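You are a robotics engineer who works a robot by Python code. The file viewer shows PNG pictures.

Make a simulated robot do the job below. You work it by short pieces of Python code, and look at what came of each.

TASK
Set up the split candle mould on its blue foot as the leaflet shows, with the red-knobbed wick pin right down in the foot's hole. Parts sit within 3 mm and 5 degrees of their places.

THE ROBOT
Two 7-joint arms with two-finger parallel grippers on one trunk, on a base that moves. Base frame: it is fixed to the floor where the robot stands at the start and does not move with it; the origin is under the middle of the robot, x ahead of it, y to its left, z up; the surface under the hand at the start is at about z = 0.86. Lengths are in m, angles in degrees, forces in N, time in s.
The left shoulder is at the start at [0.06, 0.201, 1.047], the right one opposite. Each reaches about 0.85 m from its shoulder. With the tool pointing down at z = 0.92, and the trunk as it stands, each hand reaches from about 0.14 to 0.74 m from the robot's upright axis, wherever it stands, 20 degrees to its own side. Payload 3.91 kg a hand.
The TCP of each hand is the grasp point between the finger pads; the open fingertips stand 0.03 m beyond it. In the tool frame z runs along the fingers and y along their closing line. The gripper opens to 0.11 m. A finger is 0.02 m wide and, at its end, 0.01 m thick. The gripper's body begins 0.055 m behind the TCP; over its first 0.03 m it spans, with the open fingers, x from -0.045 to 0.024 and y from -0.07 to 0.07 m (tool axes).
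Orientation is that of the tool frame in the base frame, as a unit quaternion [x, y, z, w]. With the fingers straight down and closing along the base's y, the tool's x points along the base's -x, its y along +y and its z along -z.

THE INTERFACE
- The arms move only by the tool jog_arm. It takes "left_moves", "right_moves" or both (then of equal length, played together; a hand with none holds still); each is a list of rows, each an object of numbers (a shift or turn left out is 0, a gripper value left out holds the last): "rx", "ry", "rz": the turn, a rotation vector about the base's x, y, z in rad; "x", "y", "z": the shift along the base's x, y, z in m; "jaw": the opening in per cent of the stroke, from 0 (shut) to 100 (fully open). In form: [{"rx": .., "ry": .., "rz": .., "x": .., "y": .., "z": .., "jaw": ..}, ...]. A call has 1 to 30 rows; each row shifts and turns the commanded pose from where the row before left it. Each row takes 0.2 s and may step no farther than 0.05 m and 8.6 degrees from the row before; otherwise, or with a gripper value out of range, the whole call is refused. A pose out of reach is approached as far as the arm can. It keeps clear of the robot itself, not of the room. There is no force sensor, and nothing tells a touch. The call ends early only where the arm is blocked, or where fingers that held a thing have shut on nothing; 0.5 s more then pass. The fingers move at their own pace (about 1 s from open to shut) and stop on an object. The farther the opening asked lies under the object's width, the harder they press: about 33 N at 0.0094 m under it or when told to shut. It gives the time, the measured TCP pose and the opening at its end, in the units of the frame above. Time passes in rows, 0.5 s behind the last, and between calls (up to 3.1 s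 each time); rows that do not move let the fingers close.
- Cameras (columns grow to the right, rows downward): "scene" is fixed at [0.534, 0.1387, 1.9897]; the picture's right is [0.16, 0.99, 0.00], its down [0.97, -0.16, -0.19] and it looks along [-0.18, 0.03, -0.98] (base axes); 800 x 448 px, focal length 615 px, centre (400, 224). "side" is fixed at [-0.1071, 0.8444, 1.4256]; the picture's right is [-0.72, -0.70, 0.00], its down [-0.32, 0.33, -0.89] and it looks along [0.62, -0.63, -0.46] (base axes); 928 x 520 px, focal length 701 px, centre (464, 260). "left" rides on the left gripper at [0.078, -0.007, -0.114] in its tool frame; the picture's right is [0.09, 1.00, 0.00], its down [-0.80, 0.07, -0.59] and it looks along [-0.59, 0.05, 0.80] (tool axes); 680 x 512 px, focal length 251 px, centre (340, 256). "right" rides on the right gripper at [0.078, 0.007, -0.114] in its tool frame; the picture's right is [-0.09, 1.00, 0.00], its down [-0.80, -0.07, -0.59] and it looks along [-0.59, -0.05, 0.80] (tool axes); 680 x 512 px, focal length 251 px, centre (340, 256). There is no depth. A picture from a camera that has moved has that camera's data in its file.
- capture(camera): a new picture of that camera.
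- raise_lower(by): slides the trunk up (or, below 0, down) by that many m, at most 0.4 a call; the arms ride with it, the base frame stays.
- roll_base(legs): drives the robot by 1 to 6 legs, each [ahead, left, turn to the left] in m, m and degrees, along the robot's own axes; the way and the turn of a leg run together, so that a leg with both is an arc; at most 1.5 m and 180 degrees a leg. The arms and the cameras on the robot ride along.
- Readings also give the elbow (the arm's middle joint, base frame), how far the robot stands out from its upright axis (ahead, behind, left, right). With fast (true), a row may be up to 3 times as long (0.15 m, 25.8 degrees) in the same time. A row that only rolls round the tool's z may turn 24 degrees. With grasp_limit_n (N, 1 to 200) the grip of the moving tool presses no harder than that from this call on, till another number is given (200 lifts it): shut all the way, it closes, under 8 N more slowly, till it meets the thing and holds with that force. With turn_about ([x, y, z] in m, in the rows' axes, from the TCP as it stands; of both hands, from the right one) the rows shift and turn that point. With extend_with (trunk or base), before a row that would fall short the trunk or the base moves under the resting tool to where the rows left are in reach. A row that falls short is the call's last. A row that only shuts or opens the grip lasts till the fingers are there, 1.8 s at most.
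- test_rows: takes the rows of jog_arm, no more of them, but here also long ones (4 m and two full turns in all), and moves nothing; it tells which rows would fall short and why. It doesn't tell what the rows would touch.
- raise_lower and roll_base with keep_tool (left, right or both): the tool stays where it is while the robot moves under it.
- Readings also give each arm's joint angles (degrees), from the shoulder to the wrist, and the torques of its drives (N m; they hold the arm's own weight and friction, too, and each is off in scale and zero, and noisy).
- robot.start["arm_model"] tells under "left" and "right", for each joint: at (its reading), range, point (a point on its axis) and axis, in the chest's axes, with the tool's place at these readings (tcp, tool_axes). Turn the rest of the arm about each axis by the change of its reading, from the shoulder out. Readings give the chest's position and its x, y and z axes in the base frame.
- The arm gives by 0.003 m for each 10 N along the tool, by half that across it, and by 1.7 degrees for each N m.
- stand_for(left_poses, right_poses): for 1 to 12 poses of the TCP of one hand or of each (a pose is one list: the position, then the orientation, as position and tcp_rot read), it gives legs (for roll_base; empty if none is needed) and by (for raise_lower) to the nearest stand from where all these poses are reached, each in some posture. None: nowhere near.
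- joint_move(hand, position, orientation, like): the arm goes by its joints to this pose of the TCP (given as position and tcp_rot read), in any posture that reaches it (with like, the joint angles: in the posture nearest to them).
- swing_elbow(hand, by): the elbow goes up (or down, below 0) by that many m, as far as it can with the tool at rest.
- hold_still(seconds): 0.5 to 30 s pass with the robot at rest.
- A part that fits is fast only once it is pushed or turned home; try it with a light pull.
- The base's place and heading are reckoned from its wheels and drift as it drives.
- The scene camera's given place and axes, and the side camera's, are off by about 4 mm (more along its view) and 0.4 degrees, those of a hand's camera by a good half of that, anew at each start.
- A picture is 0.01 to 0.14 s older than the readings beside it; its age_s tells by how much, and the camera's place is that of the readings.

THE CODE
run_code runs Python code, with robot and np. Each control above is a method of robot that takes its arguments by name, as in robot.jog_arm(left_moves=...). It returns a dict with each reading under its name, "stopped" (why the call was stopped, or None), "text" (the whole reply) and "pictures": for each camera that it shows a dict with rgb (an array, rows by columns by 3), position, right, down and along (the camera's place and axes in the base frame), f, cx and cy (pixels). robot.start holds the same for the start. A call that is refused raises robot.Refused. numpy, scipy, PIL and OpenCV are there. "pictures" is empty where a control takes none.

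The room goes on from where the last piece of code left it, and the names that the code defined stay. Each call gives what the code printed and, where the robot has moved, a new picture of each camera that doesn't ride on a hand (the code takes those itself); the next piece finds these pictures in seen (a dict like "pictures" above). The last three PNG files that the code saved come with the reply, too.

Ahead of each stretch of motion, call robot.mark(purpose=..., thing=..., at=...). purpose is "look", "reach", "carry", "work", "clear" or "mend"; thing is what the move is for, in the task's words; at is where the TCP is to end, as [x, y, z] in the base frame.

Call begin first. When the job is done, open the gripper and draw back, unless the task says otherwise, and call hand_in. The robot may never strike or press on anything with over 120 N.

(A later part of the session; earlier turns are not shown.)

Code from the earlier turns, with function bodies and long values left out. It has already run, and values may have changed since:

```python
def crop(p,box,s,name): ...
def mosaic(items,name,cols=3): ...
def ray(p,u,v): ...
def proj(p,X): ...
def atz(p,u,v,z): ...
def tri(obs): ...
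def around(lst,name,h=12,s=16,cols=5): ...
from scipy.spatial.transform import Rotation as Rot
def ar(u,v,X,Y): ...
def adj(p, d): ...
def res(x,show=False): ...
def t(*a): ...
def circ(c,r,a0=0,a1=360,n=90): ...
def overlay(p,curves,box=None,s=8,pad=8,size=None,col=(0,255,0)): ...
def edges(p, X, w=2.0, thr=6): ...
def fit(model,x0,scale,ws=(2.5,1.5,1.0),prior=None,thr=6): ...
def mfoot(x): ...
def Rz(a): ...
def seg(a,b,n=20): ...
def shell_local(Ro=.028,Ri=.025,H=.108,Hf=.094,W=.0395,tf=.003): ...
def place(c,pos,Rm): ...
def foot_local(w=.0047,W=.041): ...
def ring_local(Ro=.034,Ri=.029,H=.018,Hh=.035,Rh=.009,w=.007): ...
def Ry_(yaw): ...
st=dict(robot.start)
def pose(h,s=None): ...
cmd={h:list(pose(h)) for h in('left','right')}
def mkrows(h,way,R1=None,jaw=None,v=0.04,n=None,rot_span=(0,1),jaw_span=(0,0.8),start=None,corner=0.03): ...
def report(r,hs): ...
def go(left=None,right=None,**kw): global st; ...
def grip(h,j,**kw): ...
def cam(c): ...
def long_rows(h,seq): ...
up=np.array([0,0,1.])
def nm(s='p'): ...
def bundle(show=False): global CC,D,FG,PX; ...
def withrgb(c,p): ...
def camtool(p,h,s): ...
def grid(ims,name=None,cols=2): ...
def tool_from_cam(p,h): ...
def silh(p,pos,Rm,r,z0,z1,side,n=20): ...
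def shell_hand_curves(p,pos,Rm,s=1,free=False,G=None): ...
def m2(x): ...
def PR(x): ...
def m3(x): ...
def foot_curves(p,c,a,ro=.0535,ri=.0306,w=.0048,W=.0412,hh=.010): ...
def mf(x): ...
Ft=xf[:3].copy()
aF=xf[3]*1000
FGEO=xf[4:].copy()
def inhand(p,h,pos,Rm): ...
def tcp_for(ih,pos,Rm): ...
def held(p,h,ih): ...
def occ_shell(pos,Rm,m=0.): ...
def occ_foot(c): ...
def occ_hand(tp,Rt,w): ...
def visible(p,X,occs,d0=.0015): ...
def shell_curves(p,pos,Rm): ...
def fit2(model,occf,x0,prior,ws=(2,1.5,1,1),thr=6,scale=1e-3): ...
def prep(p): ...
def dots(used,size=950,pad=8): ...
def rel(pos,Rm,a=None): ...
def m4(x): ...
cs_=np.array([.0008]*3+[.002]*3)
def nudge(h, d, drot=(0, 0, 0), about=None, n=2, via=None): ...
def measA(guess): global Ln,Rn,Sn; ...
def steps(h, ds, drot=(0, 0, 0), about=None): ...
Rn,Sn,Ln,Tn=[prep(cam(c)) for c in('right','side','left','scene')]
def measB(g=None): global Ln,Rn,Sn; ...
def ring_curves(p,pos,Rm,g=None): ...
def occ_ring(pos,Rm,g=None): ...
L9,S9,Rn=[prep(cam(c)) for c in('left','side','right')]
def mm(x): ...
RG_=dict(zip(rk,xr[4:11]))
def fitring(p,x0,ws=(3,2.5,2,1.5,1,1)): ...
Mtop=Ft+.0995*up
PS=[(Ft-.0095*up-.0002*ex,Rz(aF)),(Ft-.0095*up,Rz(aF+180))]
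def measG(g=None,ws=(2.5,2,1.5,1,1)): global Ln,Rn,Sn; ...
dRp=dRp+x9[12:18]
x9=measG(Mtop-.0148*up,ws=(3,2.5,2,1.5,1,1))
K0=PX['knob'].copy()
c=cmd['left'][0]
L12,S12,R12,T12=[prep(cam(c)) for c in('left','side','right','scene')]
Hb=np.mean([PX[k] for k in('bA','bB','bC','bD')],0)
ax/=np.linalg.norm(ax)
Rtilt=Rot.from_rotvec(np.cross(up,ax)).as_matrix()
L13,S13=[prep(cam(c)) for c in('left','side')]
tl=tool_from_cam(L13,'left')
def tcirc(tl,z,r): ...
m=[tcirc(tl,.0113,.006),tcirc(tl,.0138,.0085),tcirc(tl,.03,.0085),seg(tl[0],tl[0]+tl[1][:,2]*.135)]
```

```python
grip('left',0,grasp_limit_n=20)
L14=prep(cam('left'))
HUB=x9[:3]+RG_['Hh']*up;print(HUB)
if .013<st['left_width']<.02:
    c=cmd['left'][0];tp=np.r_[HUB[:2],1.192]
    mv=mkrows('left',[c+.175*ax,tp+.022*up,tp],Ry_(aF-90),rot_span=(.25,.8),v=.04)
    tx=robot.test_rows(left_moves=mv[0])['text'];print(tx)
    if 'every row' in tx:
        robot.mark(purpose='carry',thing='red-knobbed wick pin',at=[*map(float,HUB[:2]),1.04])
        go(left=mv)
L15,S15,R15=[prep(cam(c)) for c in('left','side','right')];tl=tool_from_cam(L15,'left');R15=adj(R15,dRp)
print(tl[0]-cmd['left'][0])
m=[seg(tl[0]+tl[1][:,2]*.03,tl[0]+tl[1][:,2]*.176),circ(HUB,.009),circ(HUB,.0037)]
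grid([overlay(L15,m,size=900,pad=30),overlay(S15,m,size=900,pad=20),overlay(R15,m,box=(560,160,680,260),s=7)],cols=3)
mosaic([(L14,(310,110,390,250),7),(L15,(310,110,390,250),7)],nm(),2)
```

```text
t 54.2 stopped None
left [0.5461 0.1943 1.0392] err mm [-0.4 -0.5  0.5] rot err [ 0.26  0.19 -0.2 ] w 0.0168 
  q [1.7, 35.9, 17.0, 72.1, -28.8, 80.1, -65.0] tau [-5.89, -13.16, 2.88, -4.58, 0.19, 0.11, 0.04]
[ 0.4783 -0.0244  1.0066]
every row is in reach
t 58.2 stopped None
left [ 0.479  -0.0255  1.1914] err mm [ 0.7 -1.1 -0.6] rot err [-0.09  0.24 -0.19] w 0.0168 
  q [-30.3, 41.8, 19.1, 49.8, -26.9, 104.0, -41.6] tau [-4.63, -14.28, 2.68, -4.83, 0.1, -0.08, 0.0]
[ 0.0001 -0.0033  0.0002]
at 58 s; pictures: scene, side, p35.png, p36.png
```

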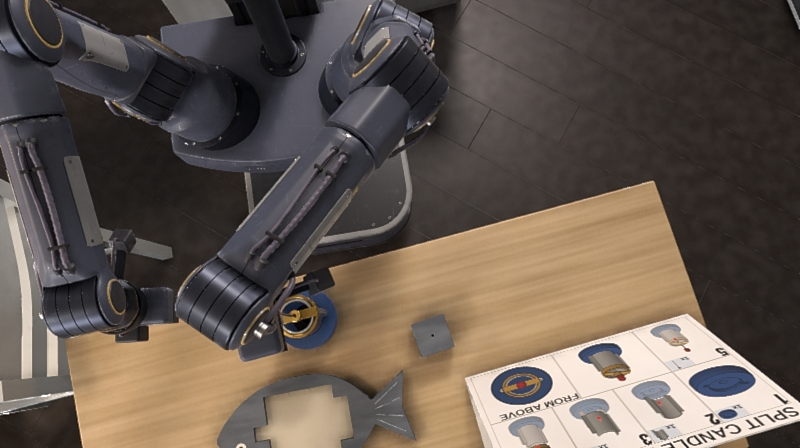

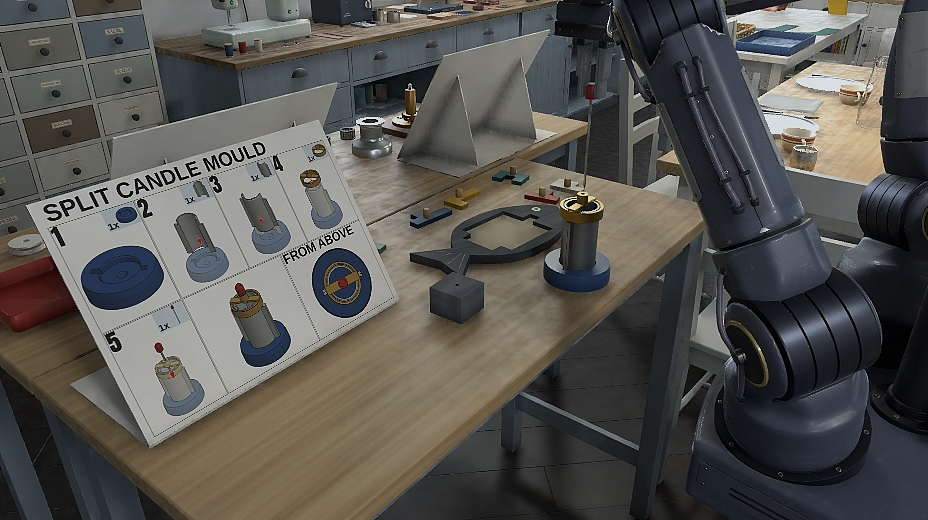

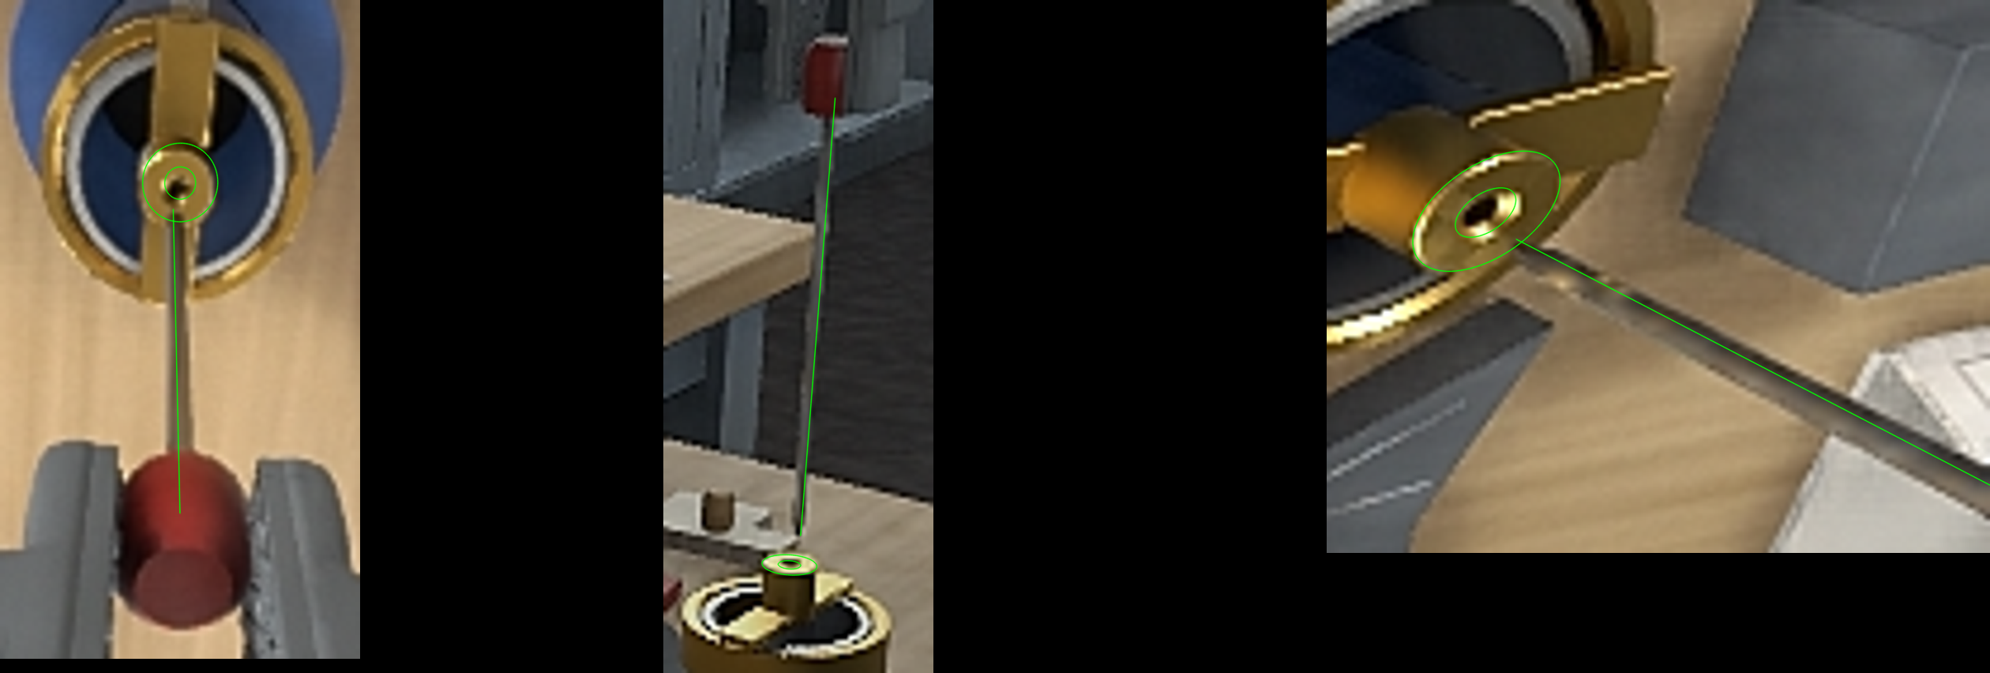

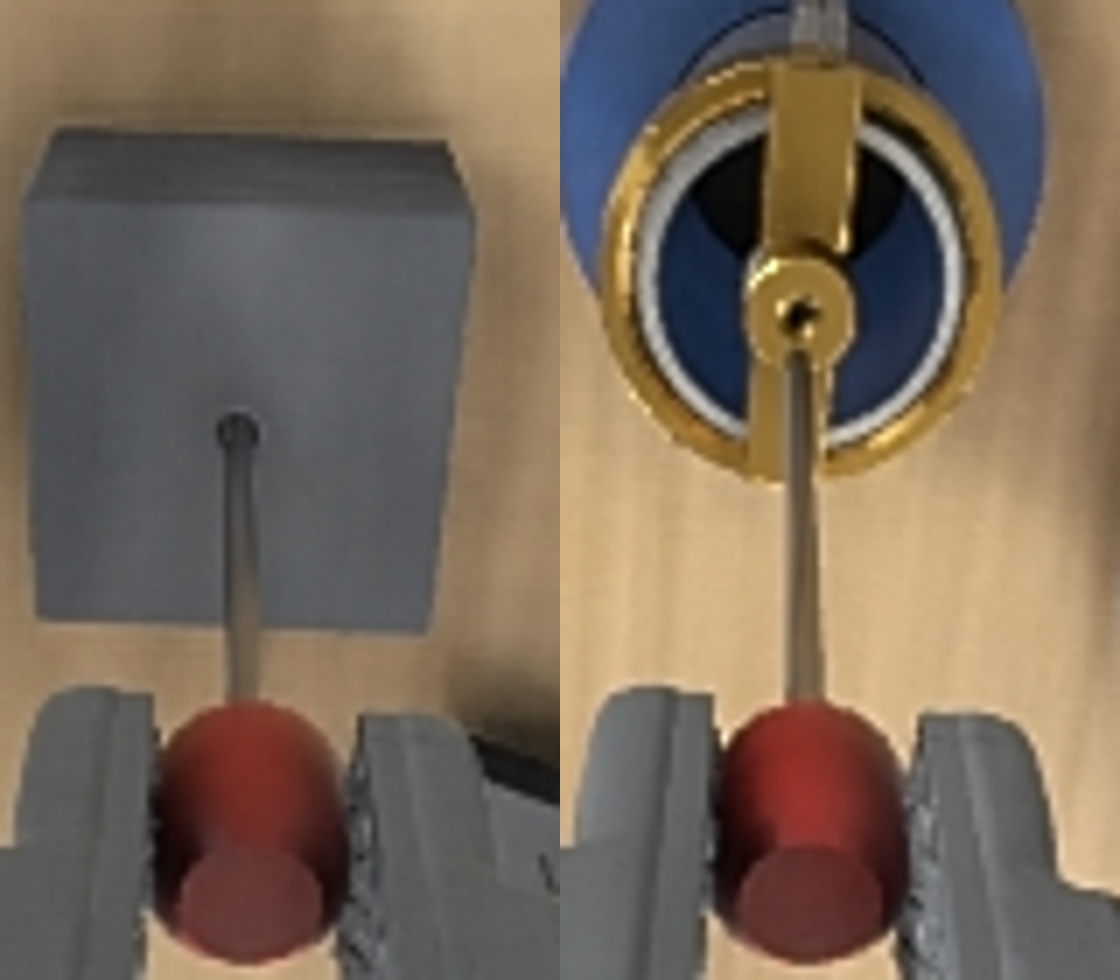

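```python
xG=x9[:6].copy();xG[3:5]=0
def rod(x): 
    a=np.array([x[2],x[3],1.]);a/=np.linalg.norm(a);return np.r_[x[:2],HUB[2]],Rot.from_rotvec(np.cross(up,a)).as_matrix()
def measP(g=(0,0,0,0)):
    global Rn,Sn,Ln
    Rn,Sn,Ln=[prep(cam(c)) for c in('right','side','left')]
    tl=tool_from_cam(Ln,'left');kt=(tl[0][2]+st['left_position'][2])/2-.0118-HUB[2];z0=max(.003,kt-.16)
    def mm(x):
        o=[];q,M=rod(x)
        for i,p in enumerate([adj(Ln,x[4:10]),adj(Rn,dRp+x[10:16]),Sn]):
            o+=[(p,c) for c in foot_curves(p,Ft,aF,*FGEO)[:1]+ring_curves(p,*PR(x[16:22]))+[circ(x[16:19]+RG_['Hh']*up,.0037,n=16)]]
            o+=[(p,silh(p,q,M,x[22],z0,min(kt-.026,.06) if i==1 else kt-.026,s,40)) for s in(1,-1)]
            if i!=1: o+=[(p,silh(p,q,M,.0087,kt-.018,kt-.004,s,8)) for s in(1,-1)]
        return o
    def oc(x):
        q,M=rod(x)
        def f(X):
            Y=(X-q)@M;r=np.hypot(Y[...,0],Y[...,1]);return ((r<.008)&(Y[...,2]>kt-.022)&(Y[...,2]<kt))|((r<.0012)&(Y[...,2]>kt-.165)&(Y[...,2]<kt))
        return [f,occ_ring(*PR(x[16:22])),occ_hand(*tl,st['left_width'])]+[occ_shell(*s) for s in PS]
    x,sd,used=fit2(mm,oc,np.r_[np.r_[HUB[:2],0,0]+g,np.zeros(12),xG,.0017],lambda x:.6*np.r_[x[4:16]/np.tile(cs_,2),(x[16:22]-xG)/[.001,.001,.001,.004,.004,.01],x[2:4]/.02])
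    print('rod at hub - hub',Rz(aF).T@np.r_[x[:2]-x[16:18],0]*1e3,'lean deg',np.degrees(Rz(aF).T@np.r_[x[2:4],0]),'sd',sd[:2]*1e3,np.degrees(sd[2:4]),'r',x[22],'knob top',kt,'\nring',rel(x[16:19]-.0995*up,PR(x[16:22])[1]),x[4:16])
    grid(dots(used),cols=2);return x
xp=measP((0,-.003,0,.01))
```

```text
rms 0.33 978
rod at hub - hub [ 0.3197 -2.618   0.    ] lean deg [ 0.1558 -0.0256  0.    ] sd [0.1779 0.3028] [0.1262 0.2436] r 0.0018266002905253048 knob top 0.173406915040222 
ring (array([ -0.19,   0.3 , -14.89]), array([ 0.06, -0.11,  0.02])) [ 0.0006 -0.0009 -0.0005  0.0006  0.0001 -0.0001 -0.0007  0.     -0.0004
  0.0013  0.0002  0.0001]
at 58 s; pictures: p37.png
```

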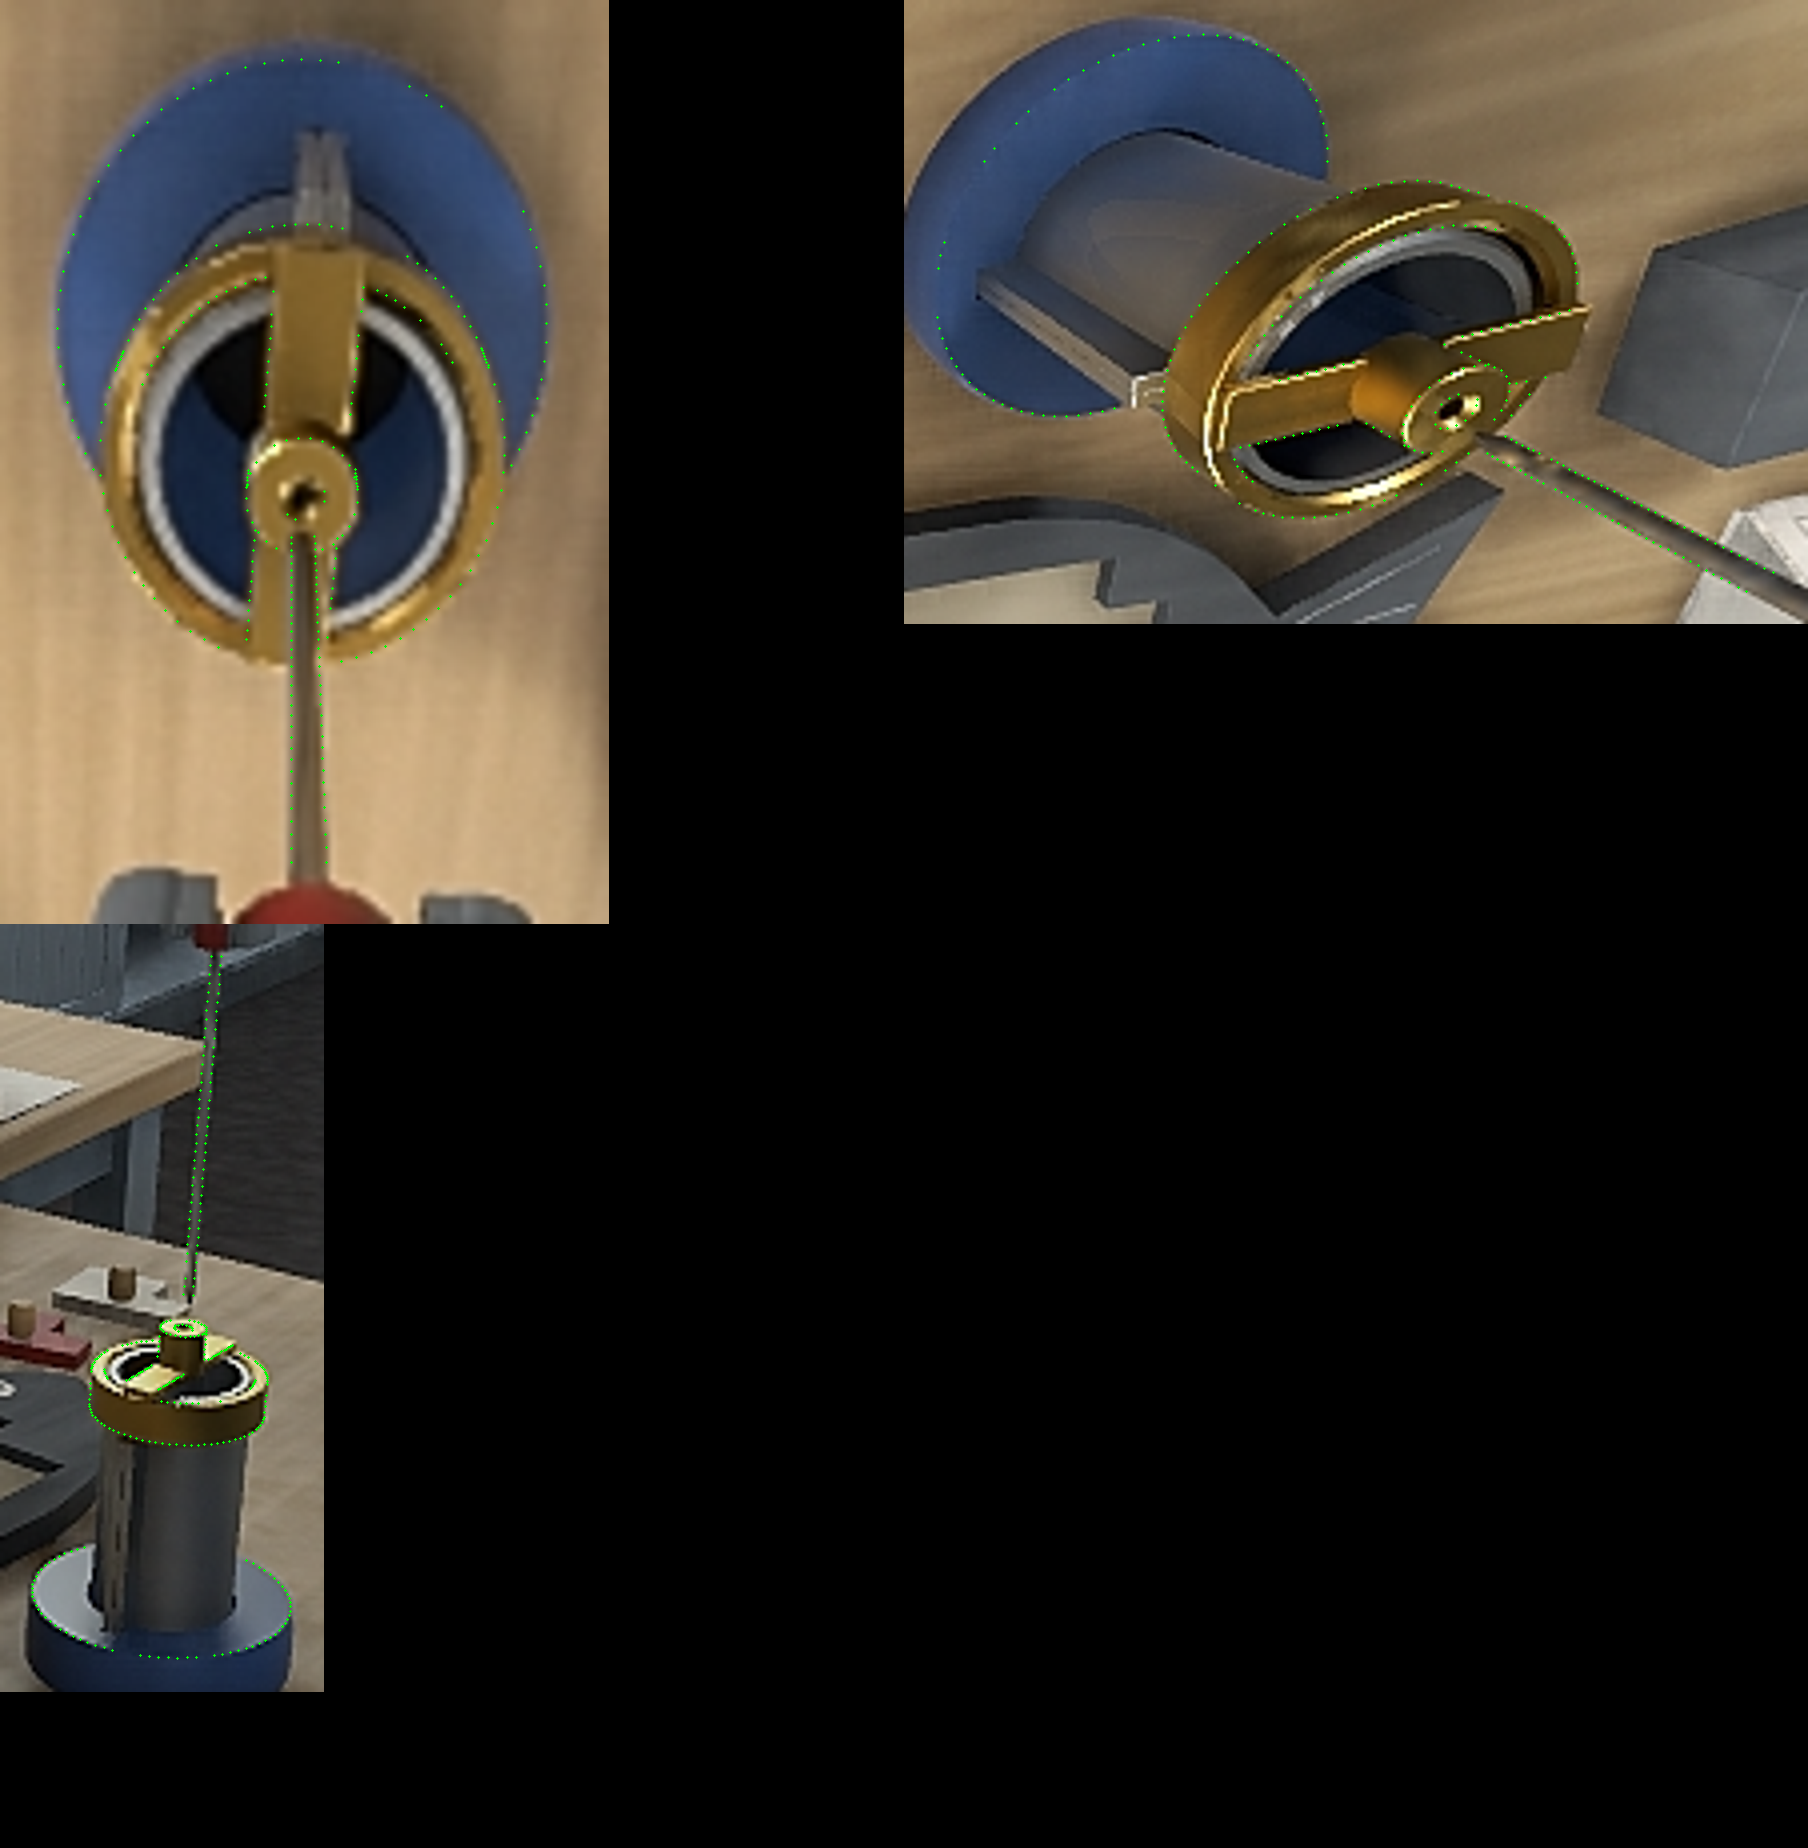

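```python
steps('left',[[-.1,2,-3.5],[0,.6,-3.5]])
xp=measP()
mosaic([(Ln,(325,135,365,185),14),(Rn,(565,175,625,225),11),(Sn,(565,165,605,215),14)],nm(),3)
```

```text
t 59.0 stopped None
left [ 0.4789 -0.0219  1.1849] err mm [ 0.9 -0.1 -0.1] rot err [-0.09  0.24 -0.19] w 0.0168 
  q [-29.5, 41.3, 19.0, 51.6, -26.8, 102.7, -41.7] tau [-4.73, -14.48, 2.36, -4.76, 0.01, -0.06, -0.05]
rms 0.343 957
rod at hub - hub [1.1907 0.4719 0.    ] lean deg [0.0672 0.1558 0.    ] sd [0.1846 0.3098] [0.1257 0.2335] r 0.0018565553210565956 knob top 0.16641164909088135 
ring (array([ -0.26,   0.39, -14.88]), array([ 0.06, -0.15,  0.01])) [ 0.0003 -0.0001 -0.0005 -0.0002 -0.0006 -0.0005 -0.0006 -0.0001 -0.0006
  0.0008  0.0001 -0.0002]
at 59 s; pictures: scene, side, p38.png, p39.png
```

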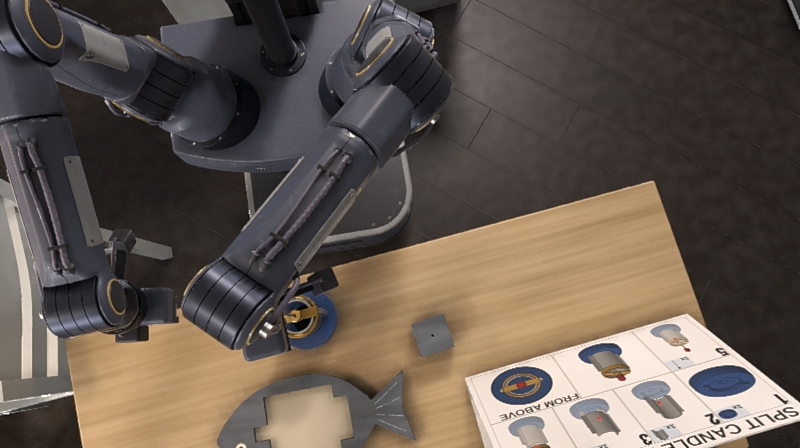

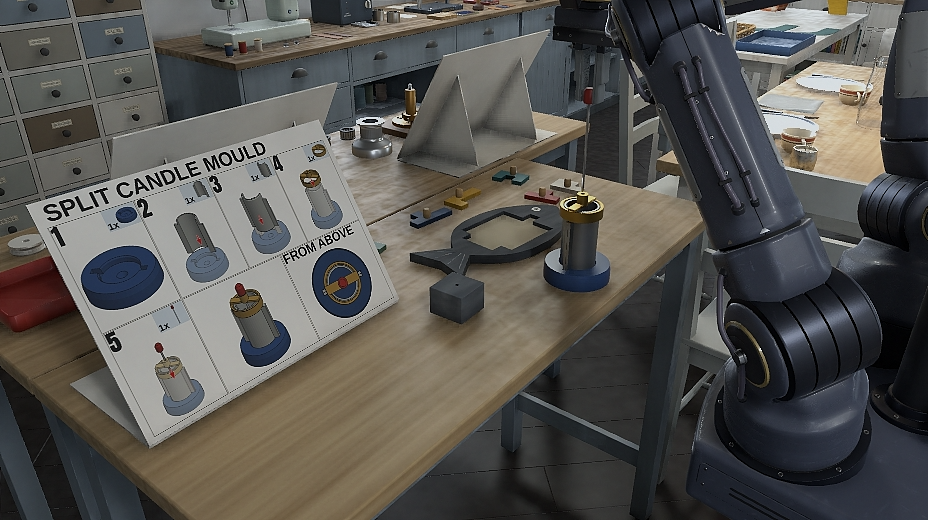

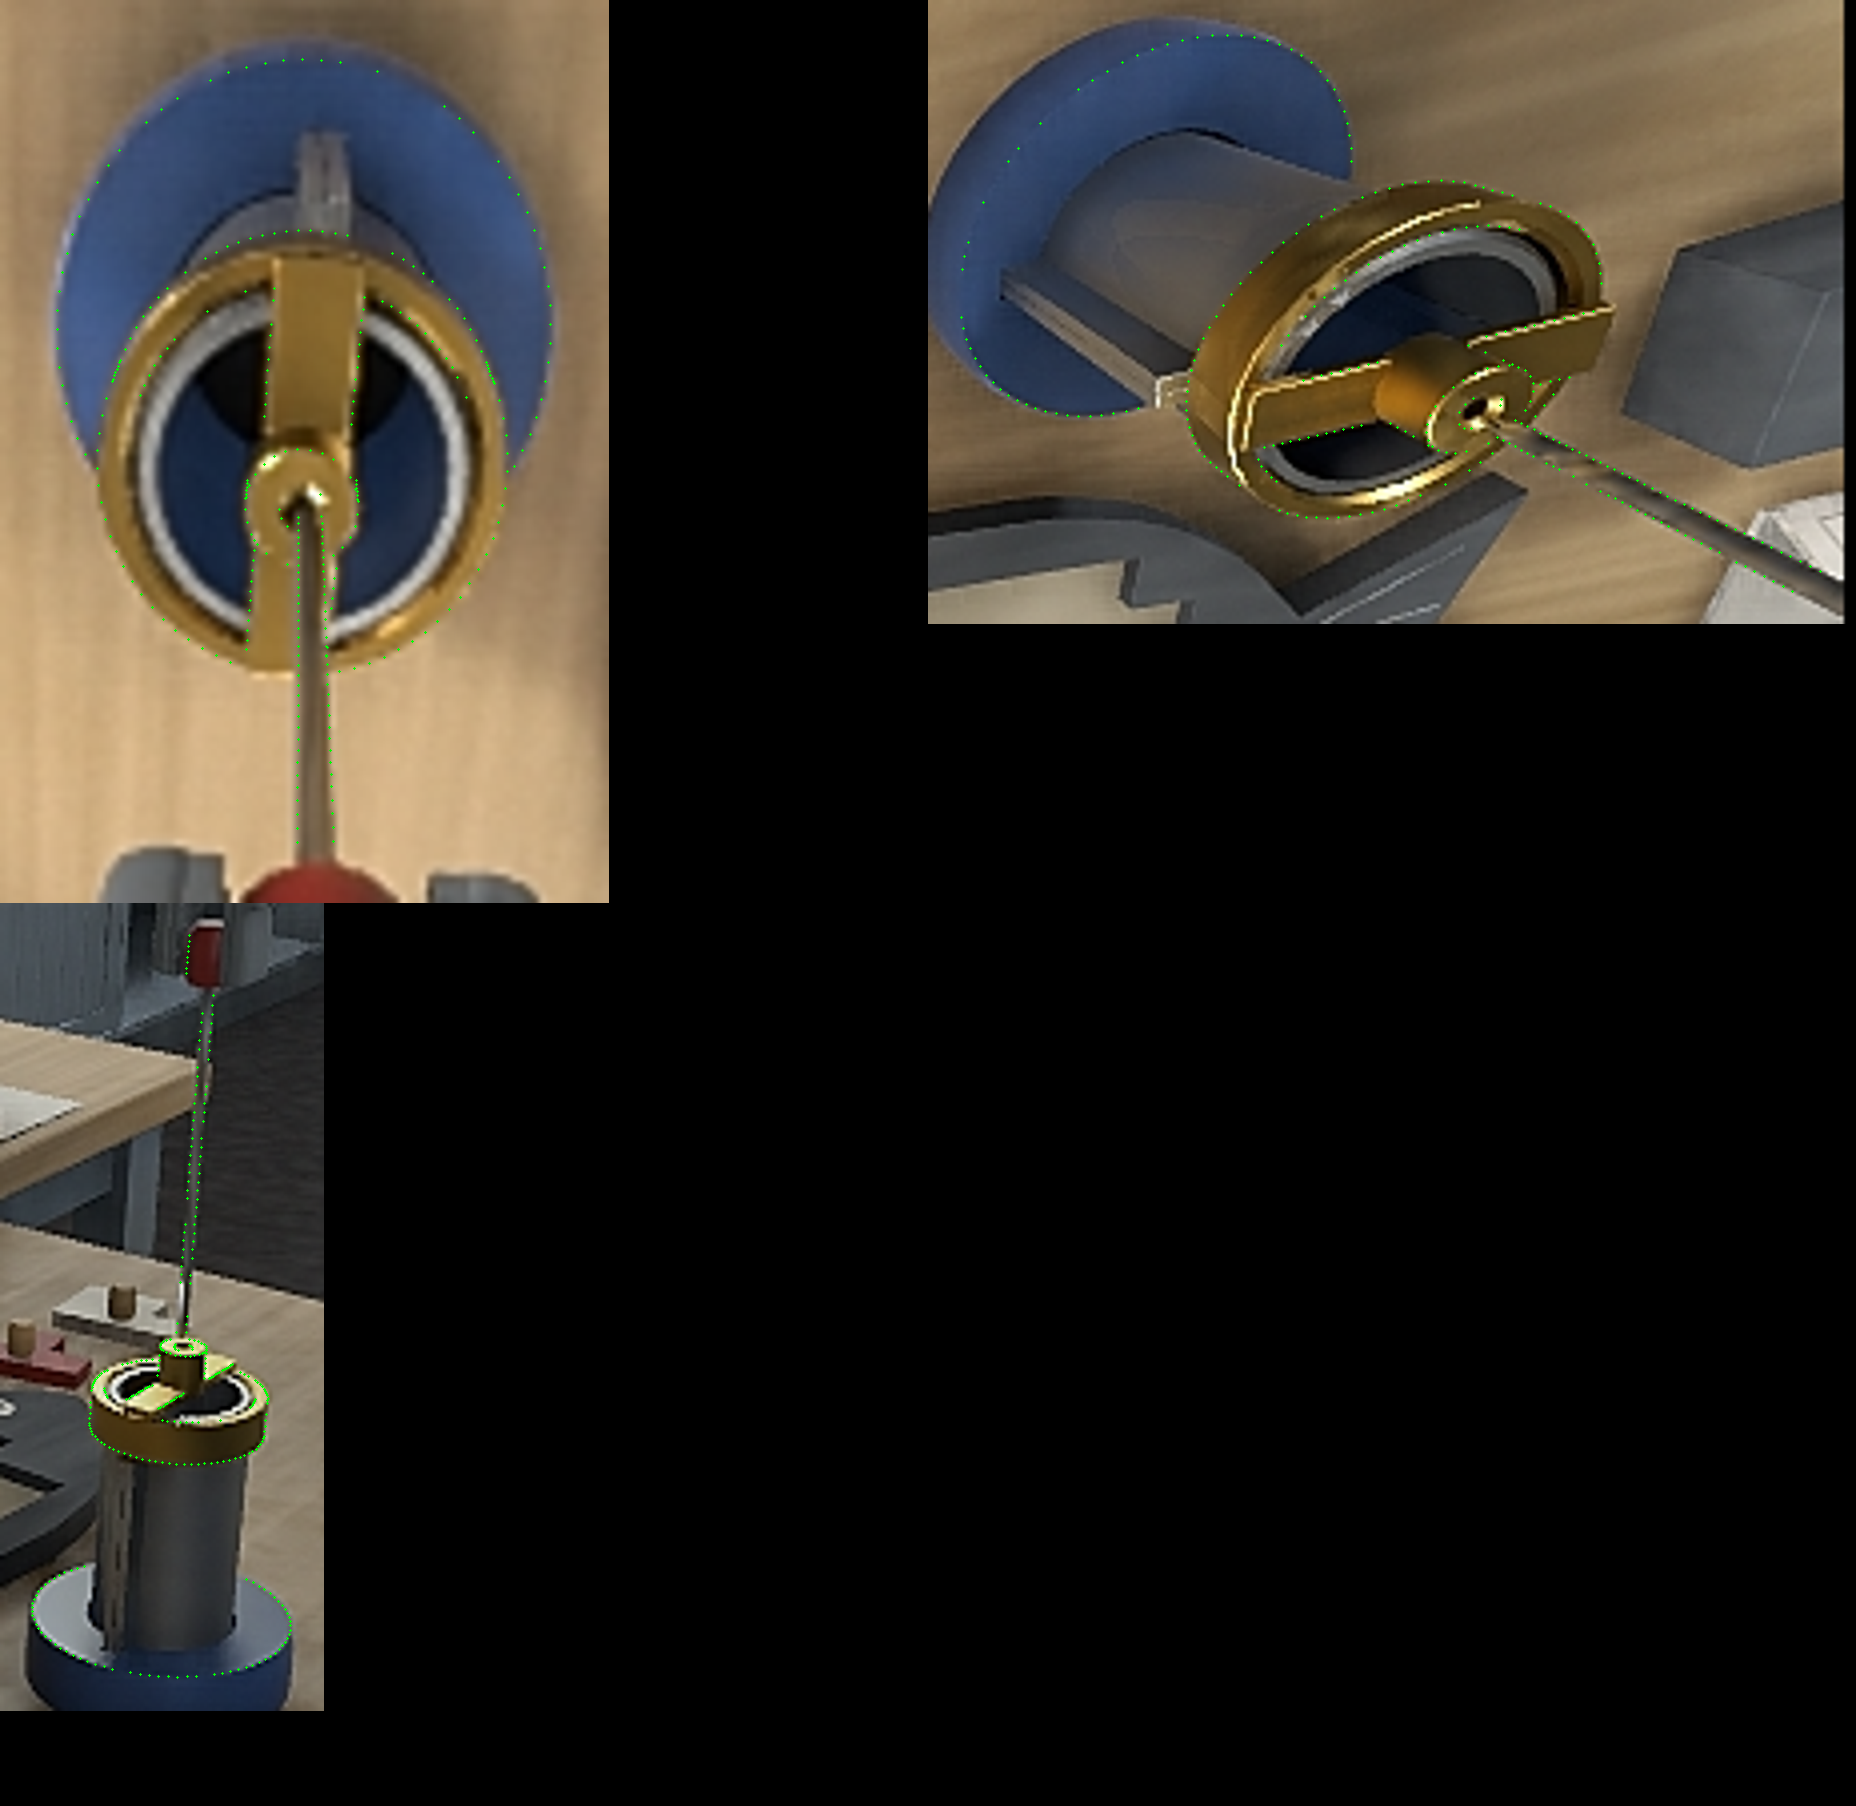

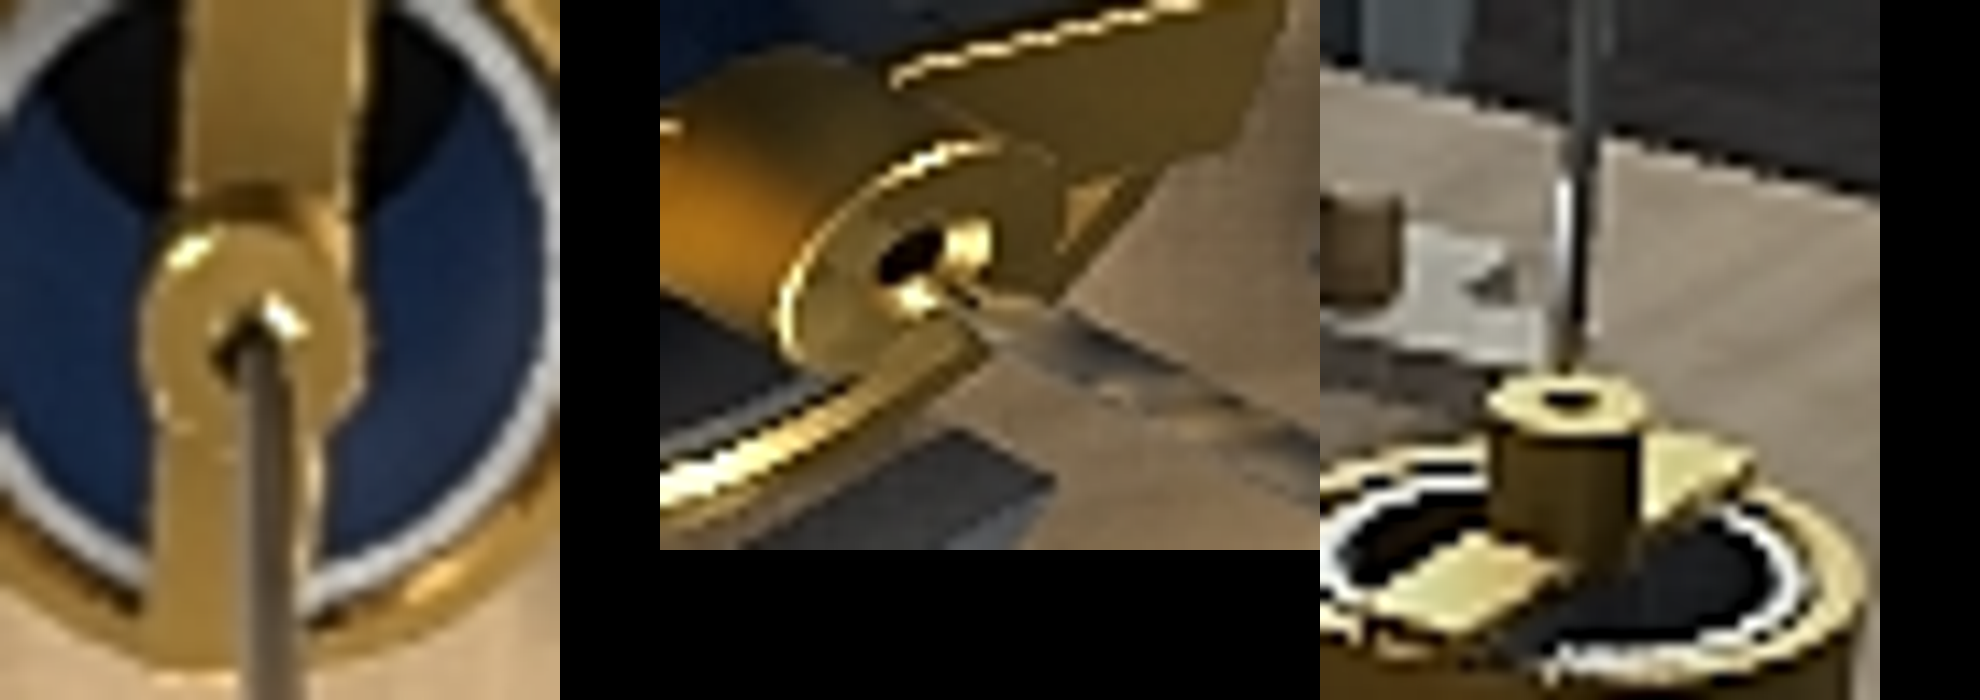

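```python
robot.mark(purpose='work',thing='red-knobbed wick pin',at=[*map(float,HUB[:2]),1.04])
steps('left',[[-.9,-.2,-2],[0,0,-3],[0,0,-4],[0,0,-7],[0,0,-10],[0,0,-8]])
xp=measP()
mosaic([(Ln,(315,130,380,235),7),(Rn,(565,175,625,225),11),(Sn,(555,100,615,215),6)],nm(),3)
```

```text
t 60.5 stopped None
left [ 0.4779 -0.0227  1.1511] err mm [ 0.8 -0.6  0.1] rot err [-0.09  0.24 -0.19] w 0.0168 
  q [-27.7, 40.4, 18.9, 59.0, -26.4, 96.4, -40.4] tau [-4.64, -13.63, 2.76, -5.52, 0.02, -0.04, -0.05]
rms 0.34 972
rod at hub - hub [-0.1697 -0.0082  0.    ] lean deg [0.1505 0.9497 0.    ] sd [0.1722 0.2928] [0.1491 0.2813] r 0.0017784805849032108 knob top 0.13248787344413504 
ring (array([ -0.17,   0.33, -14.9 ]), array([ 0.05, -0.14, -0.05])) [-0.0002 -0.0001 -0.0015  0.0001 -0.0012 -0.0006 -0.0007 -0.0001 -0.0004
  0.0011  0.0003  0.0001]
at 60 s; pictures: scene, side, p40.png, p41.png
```

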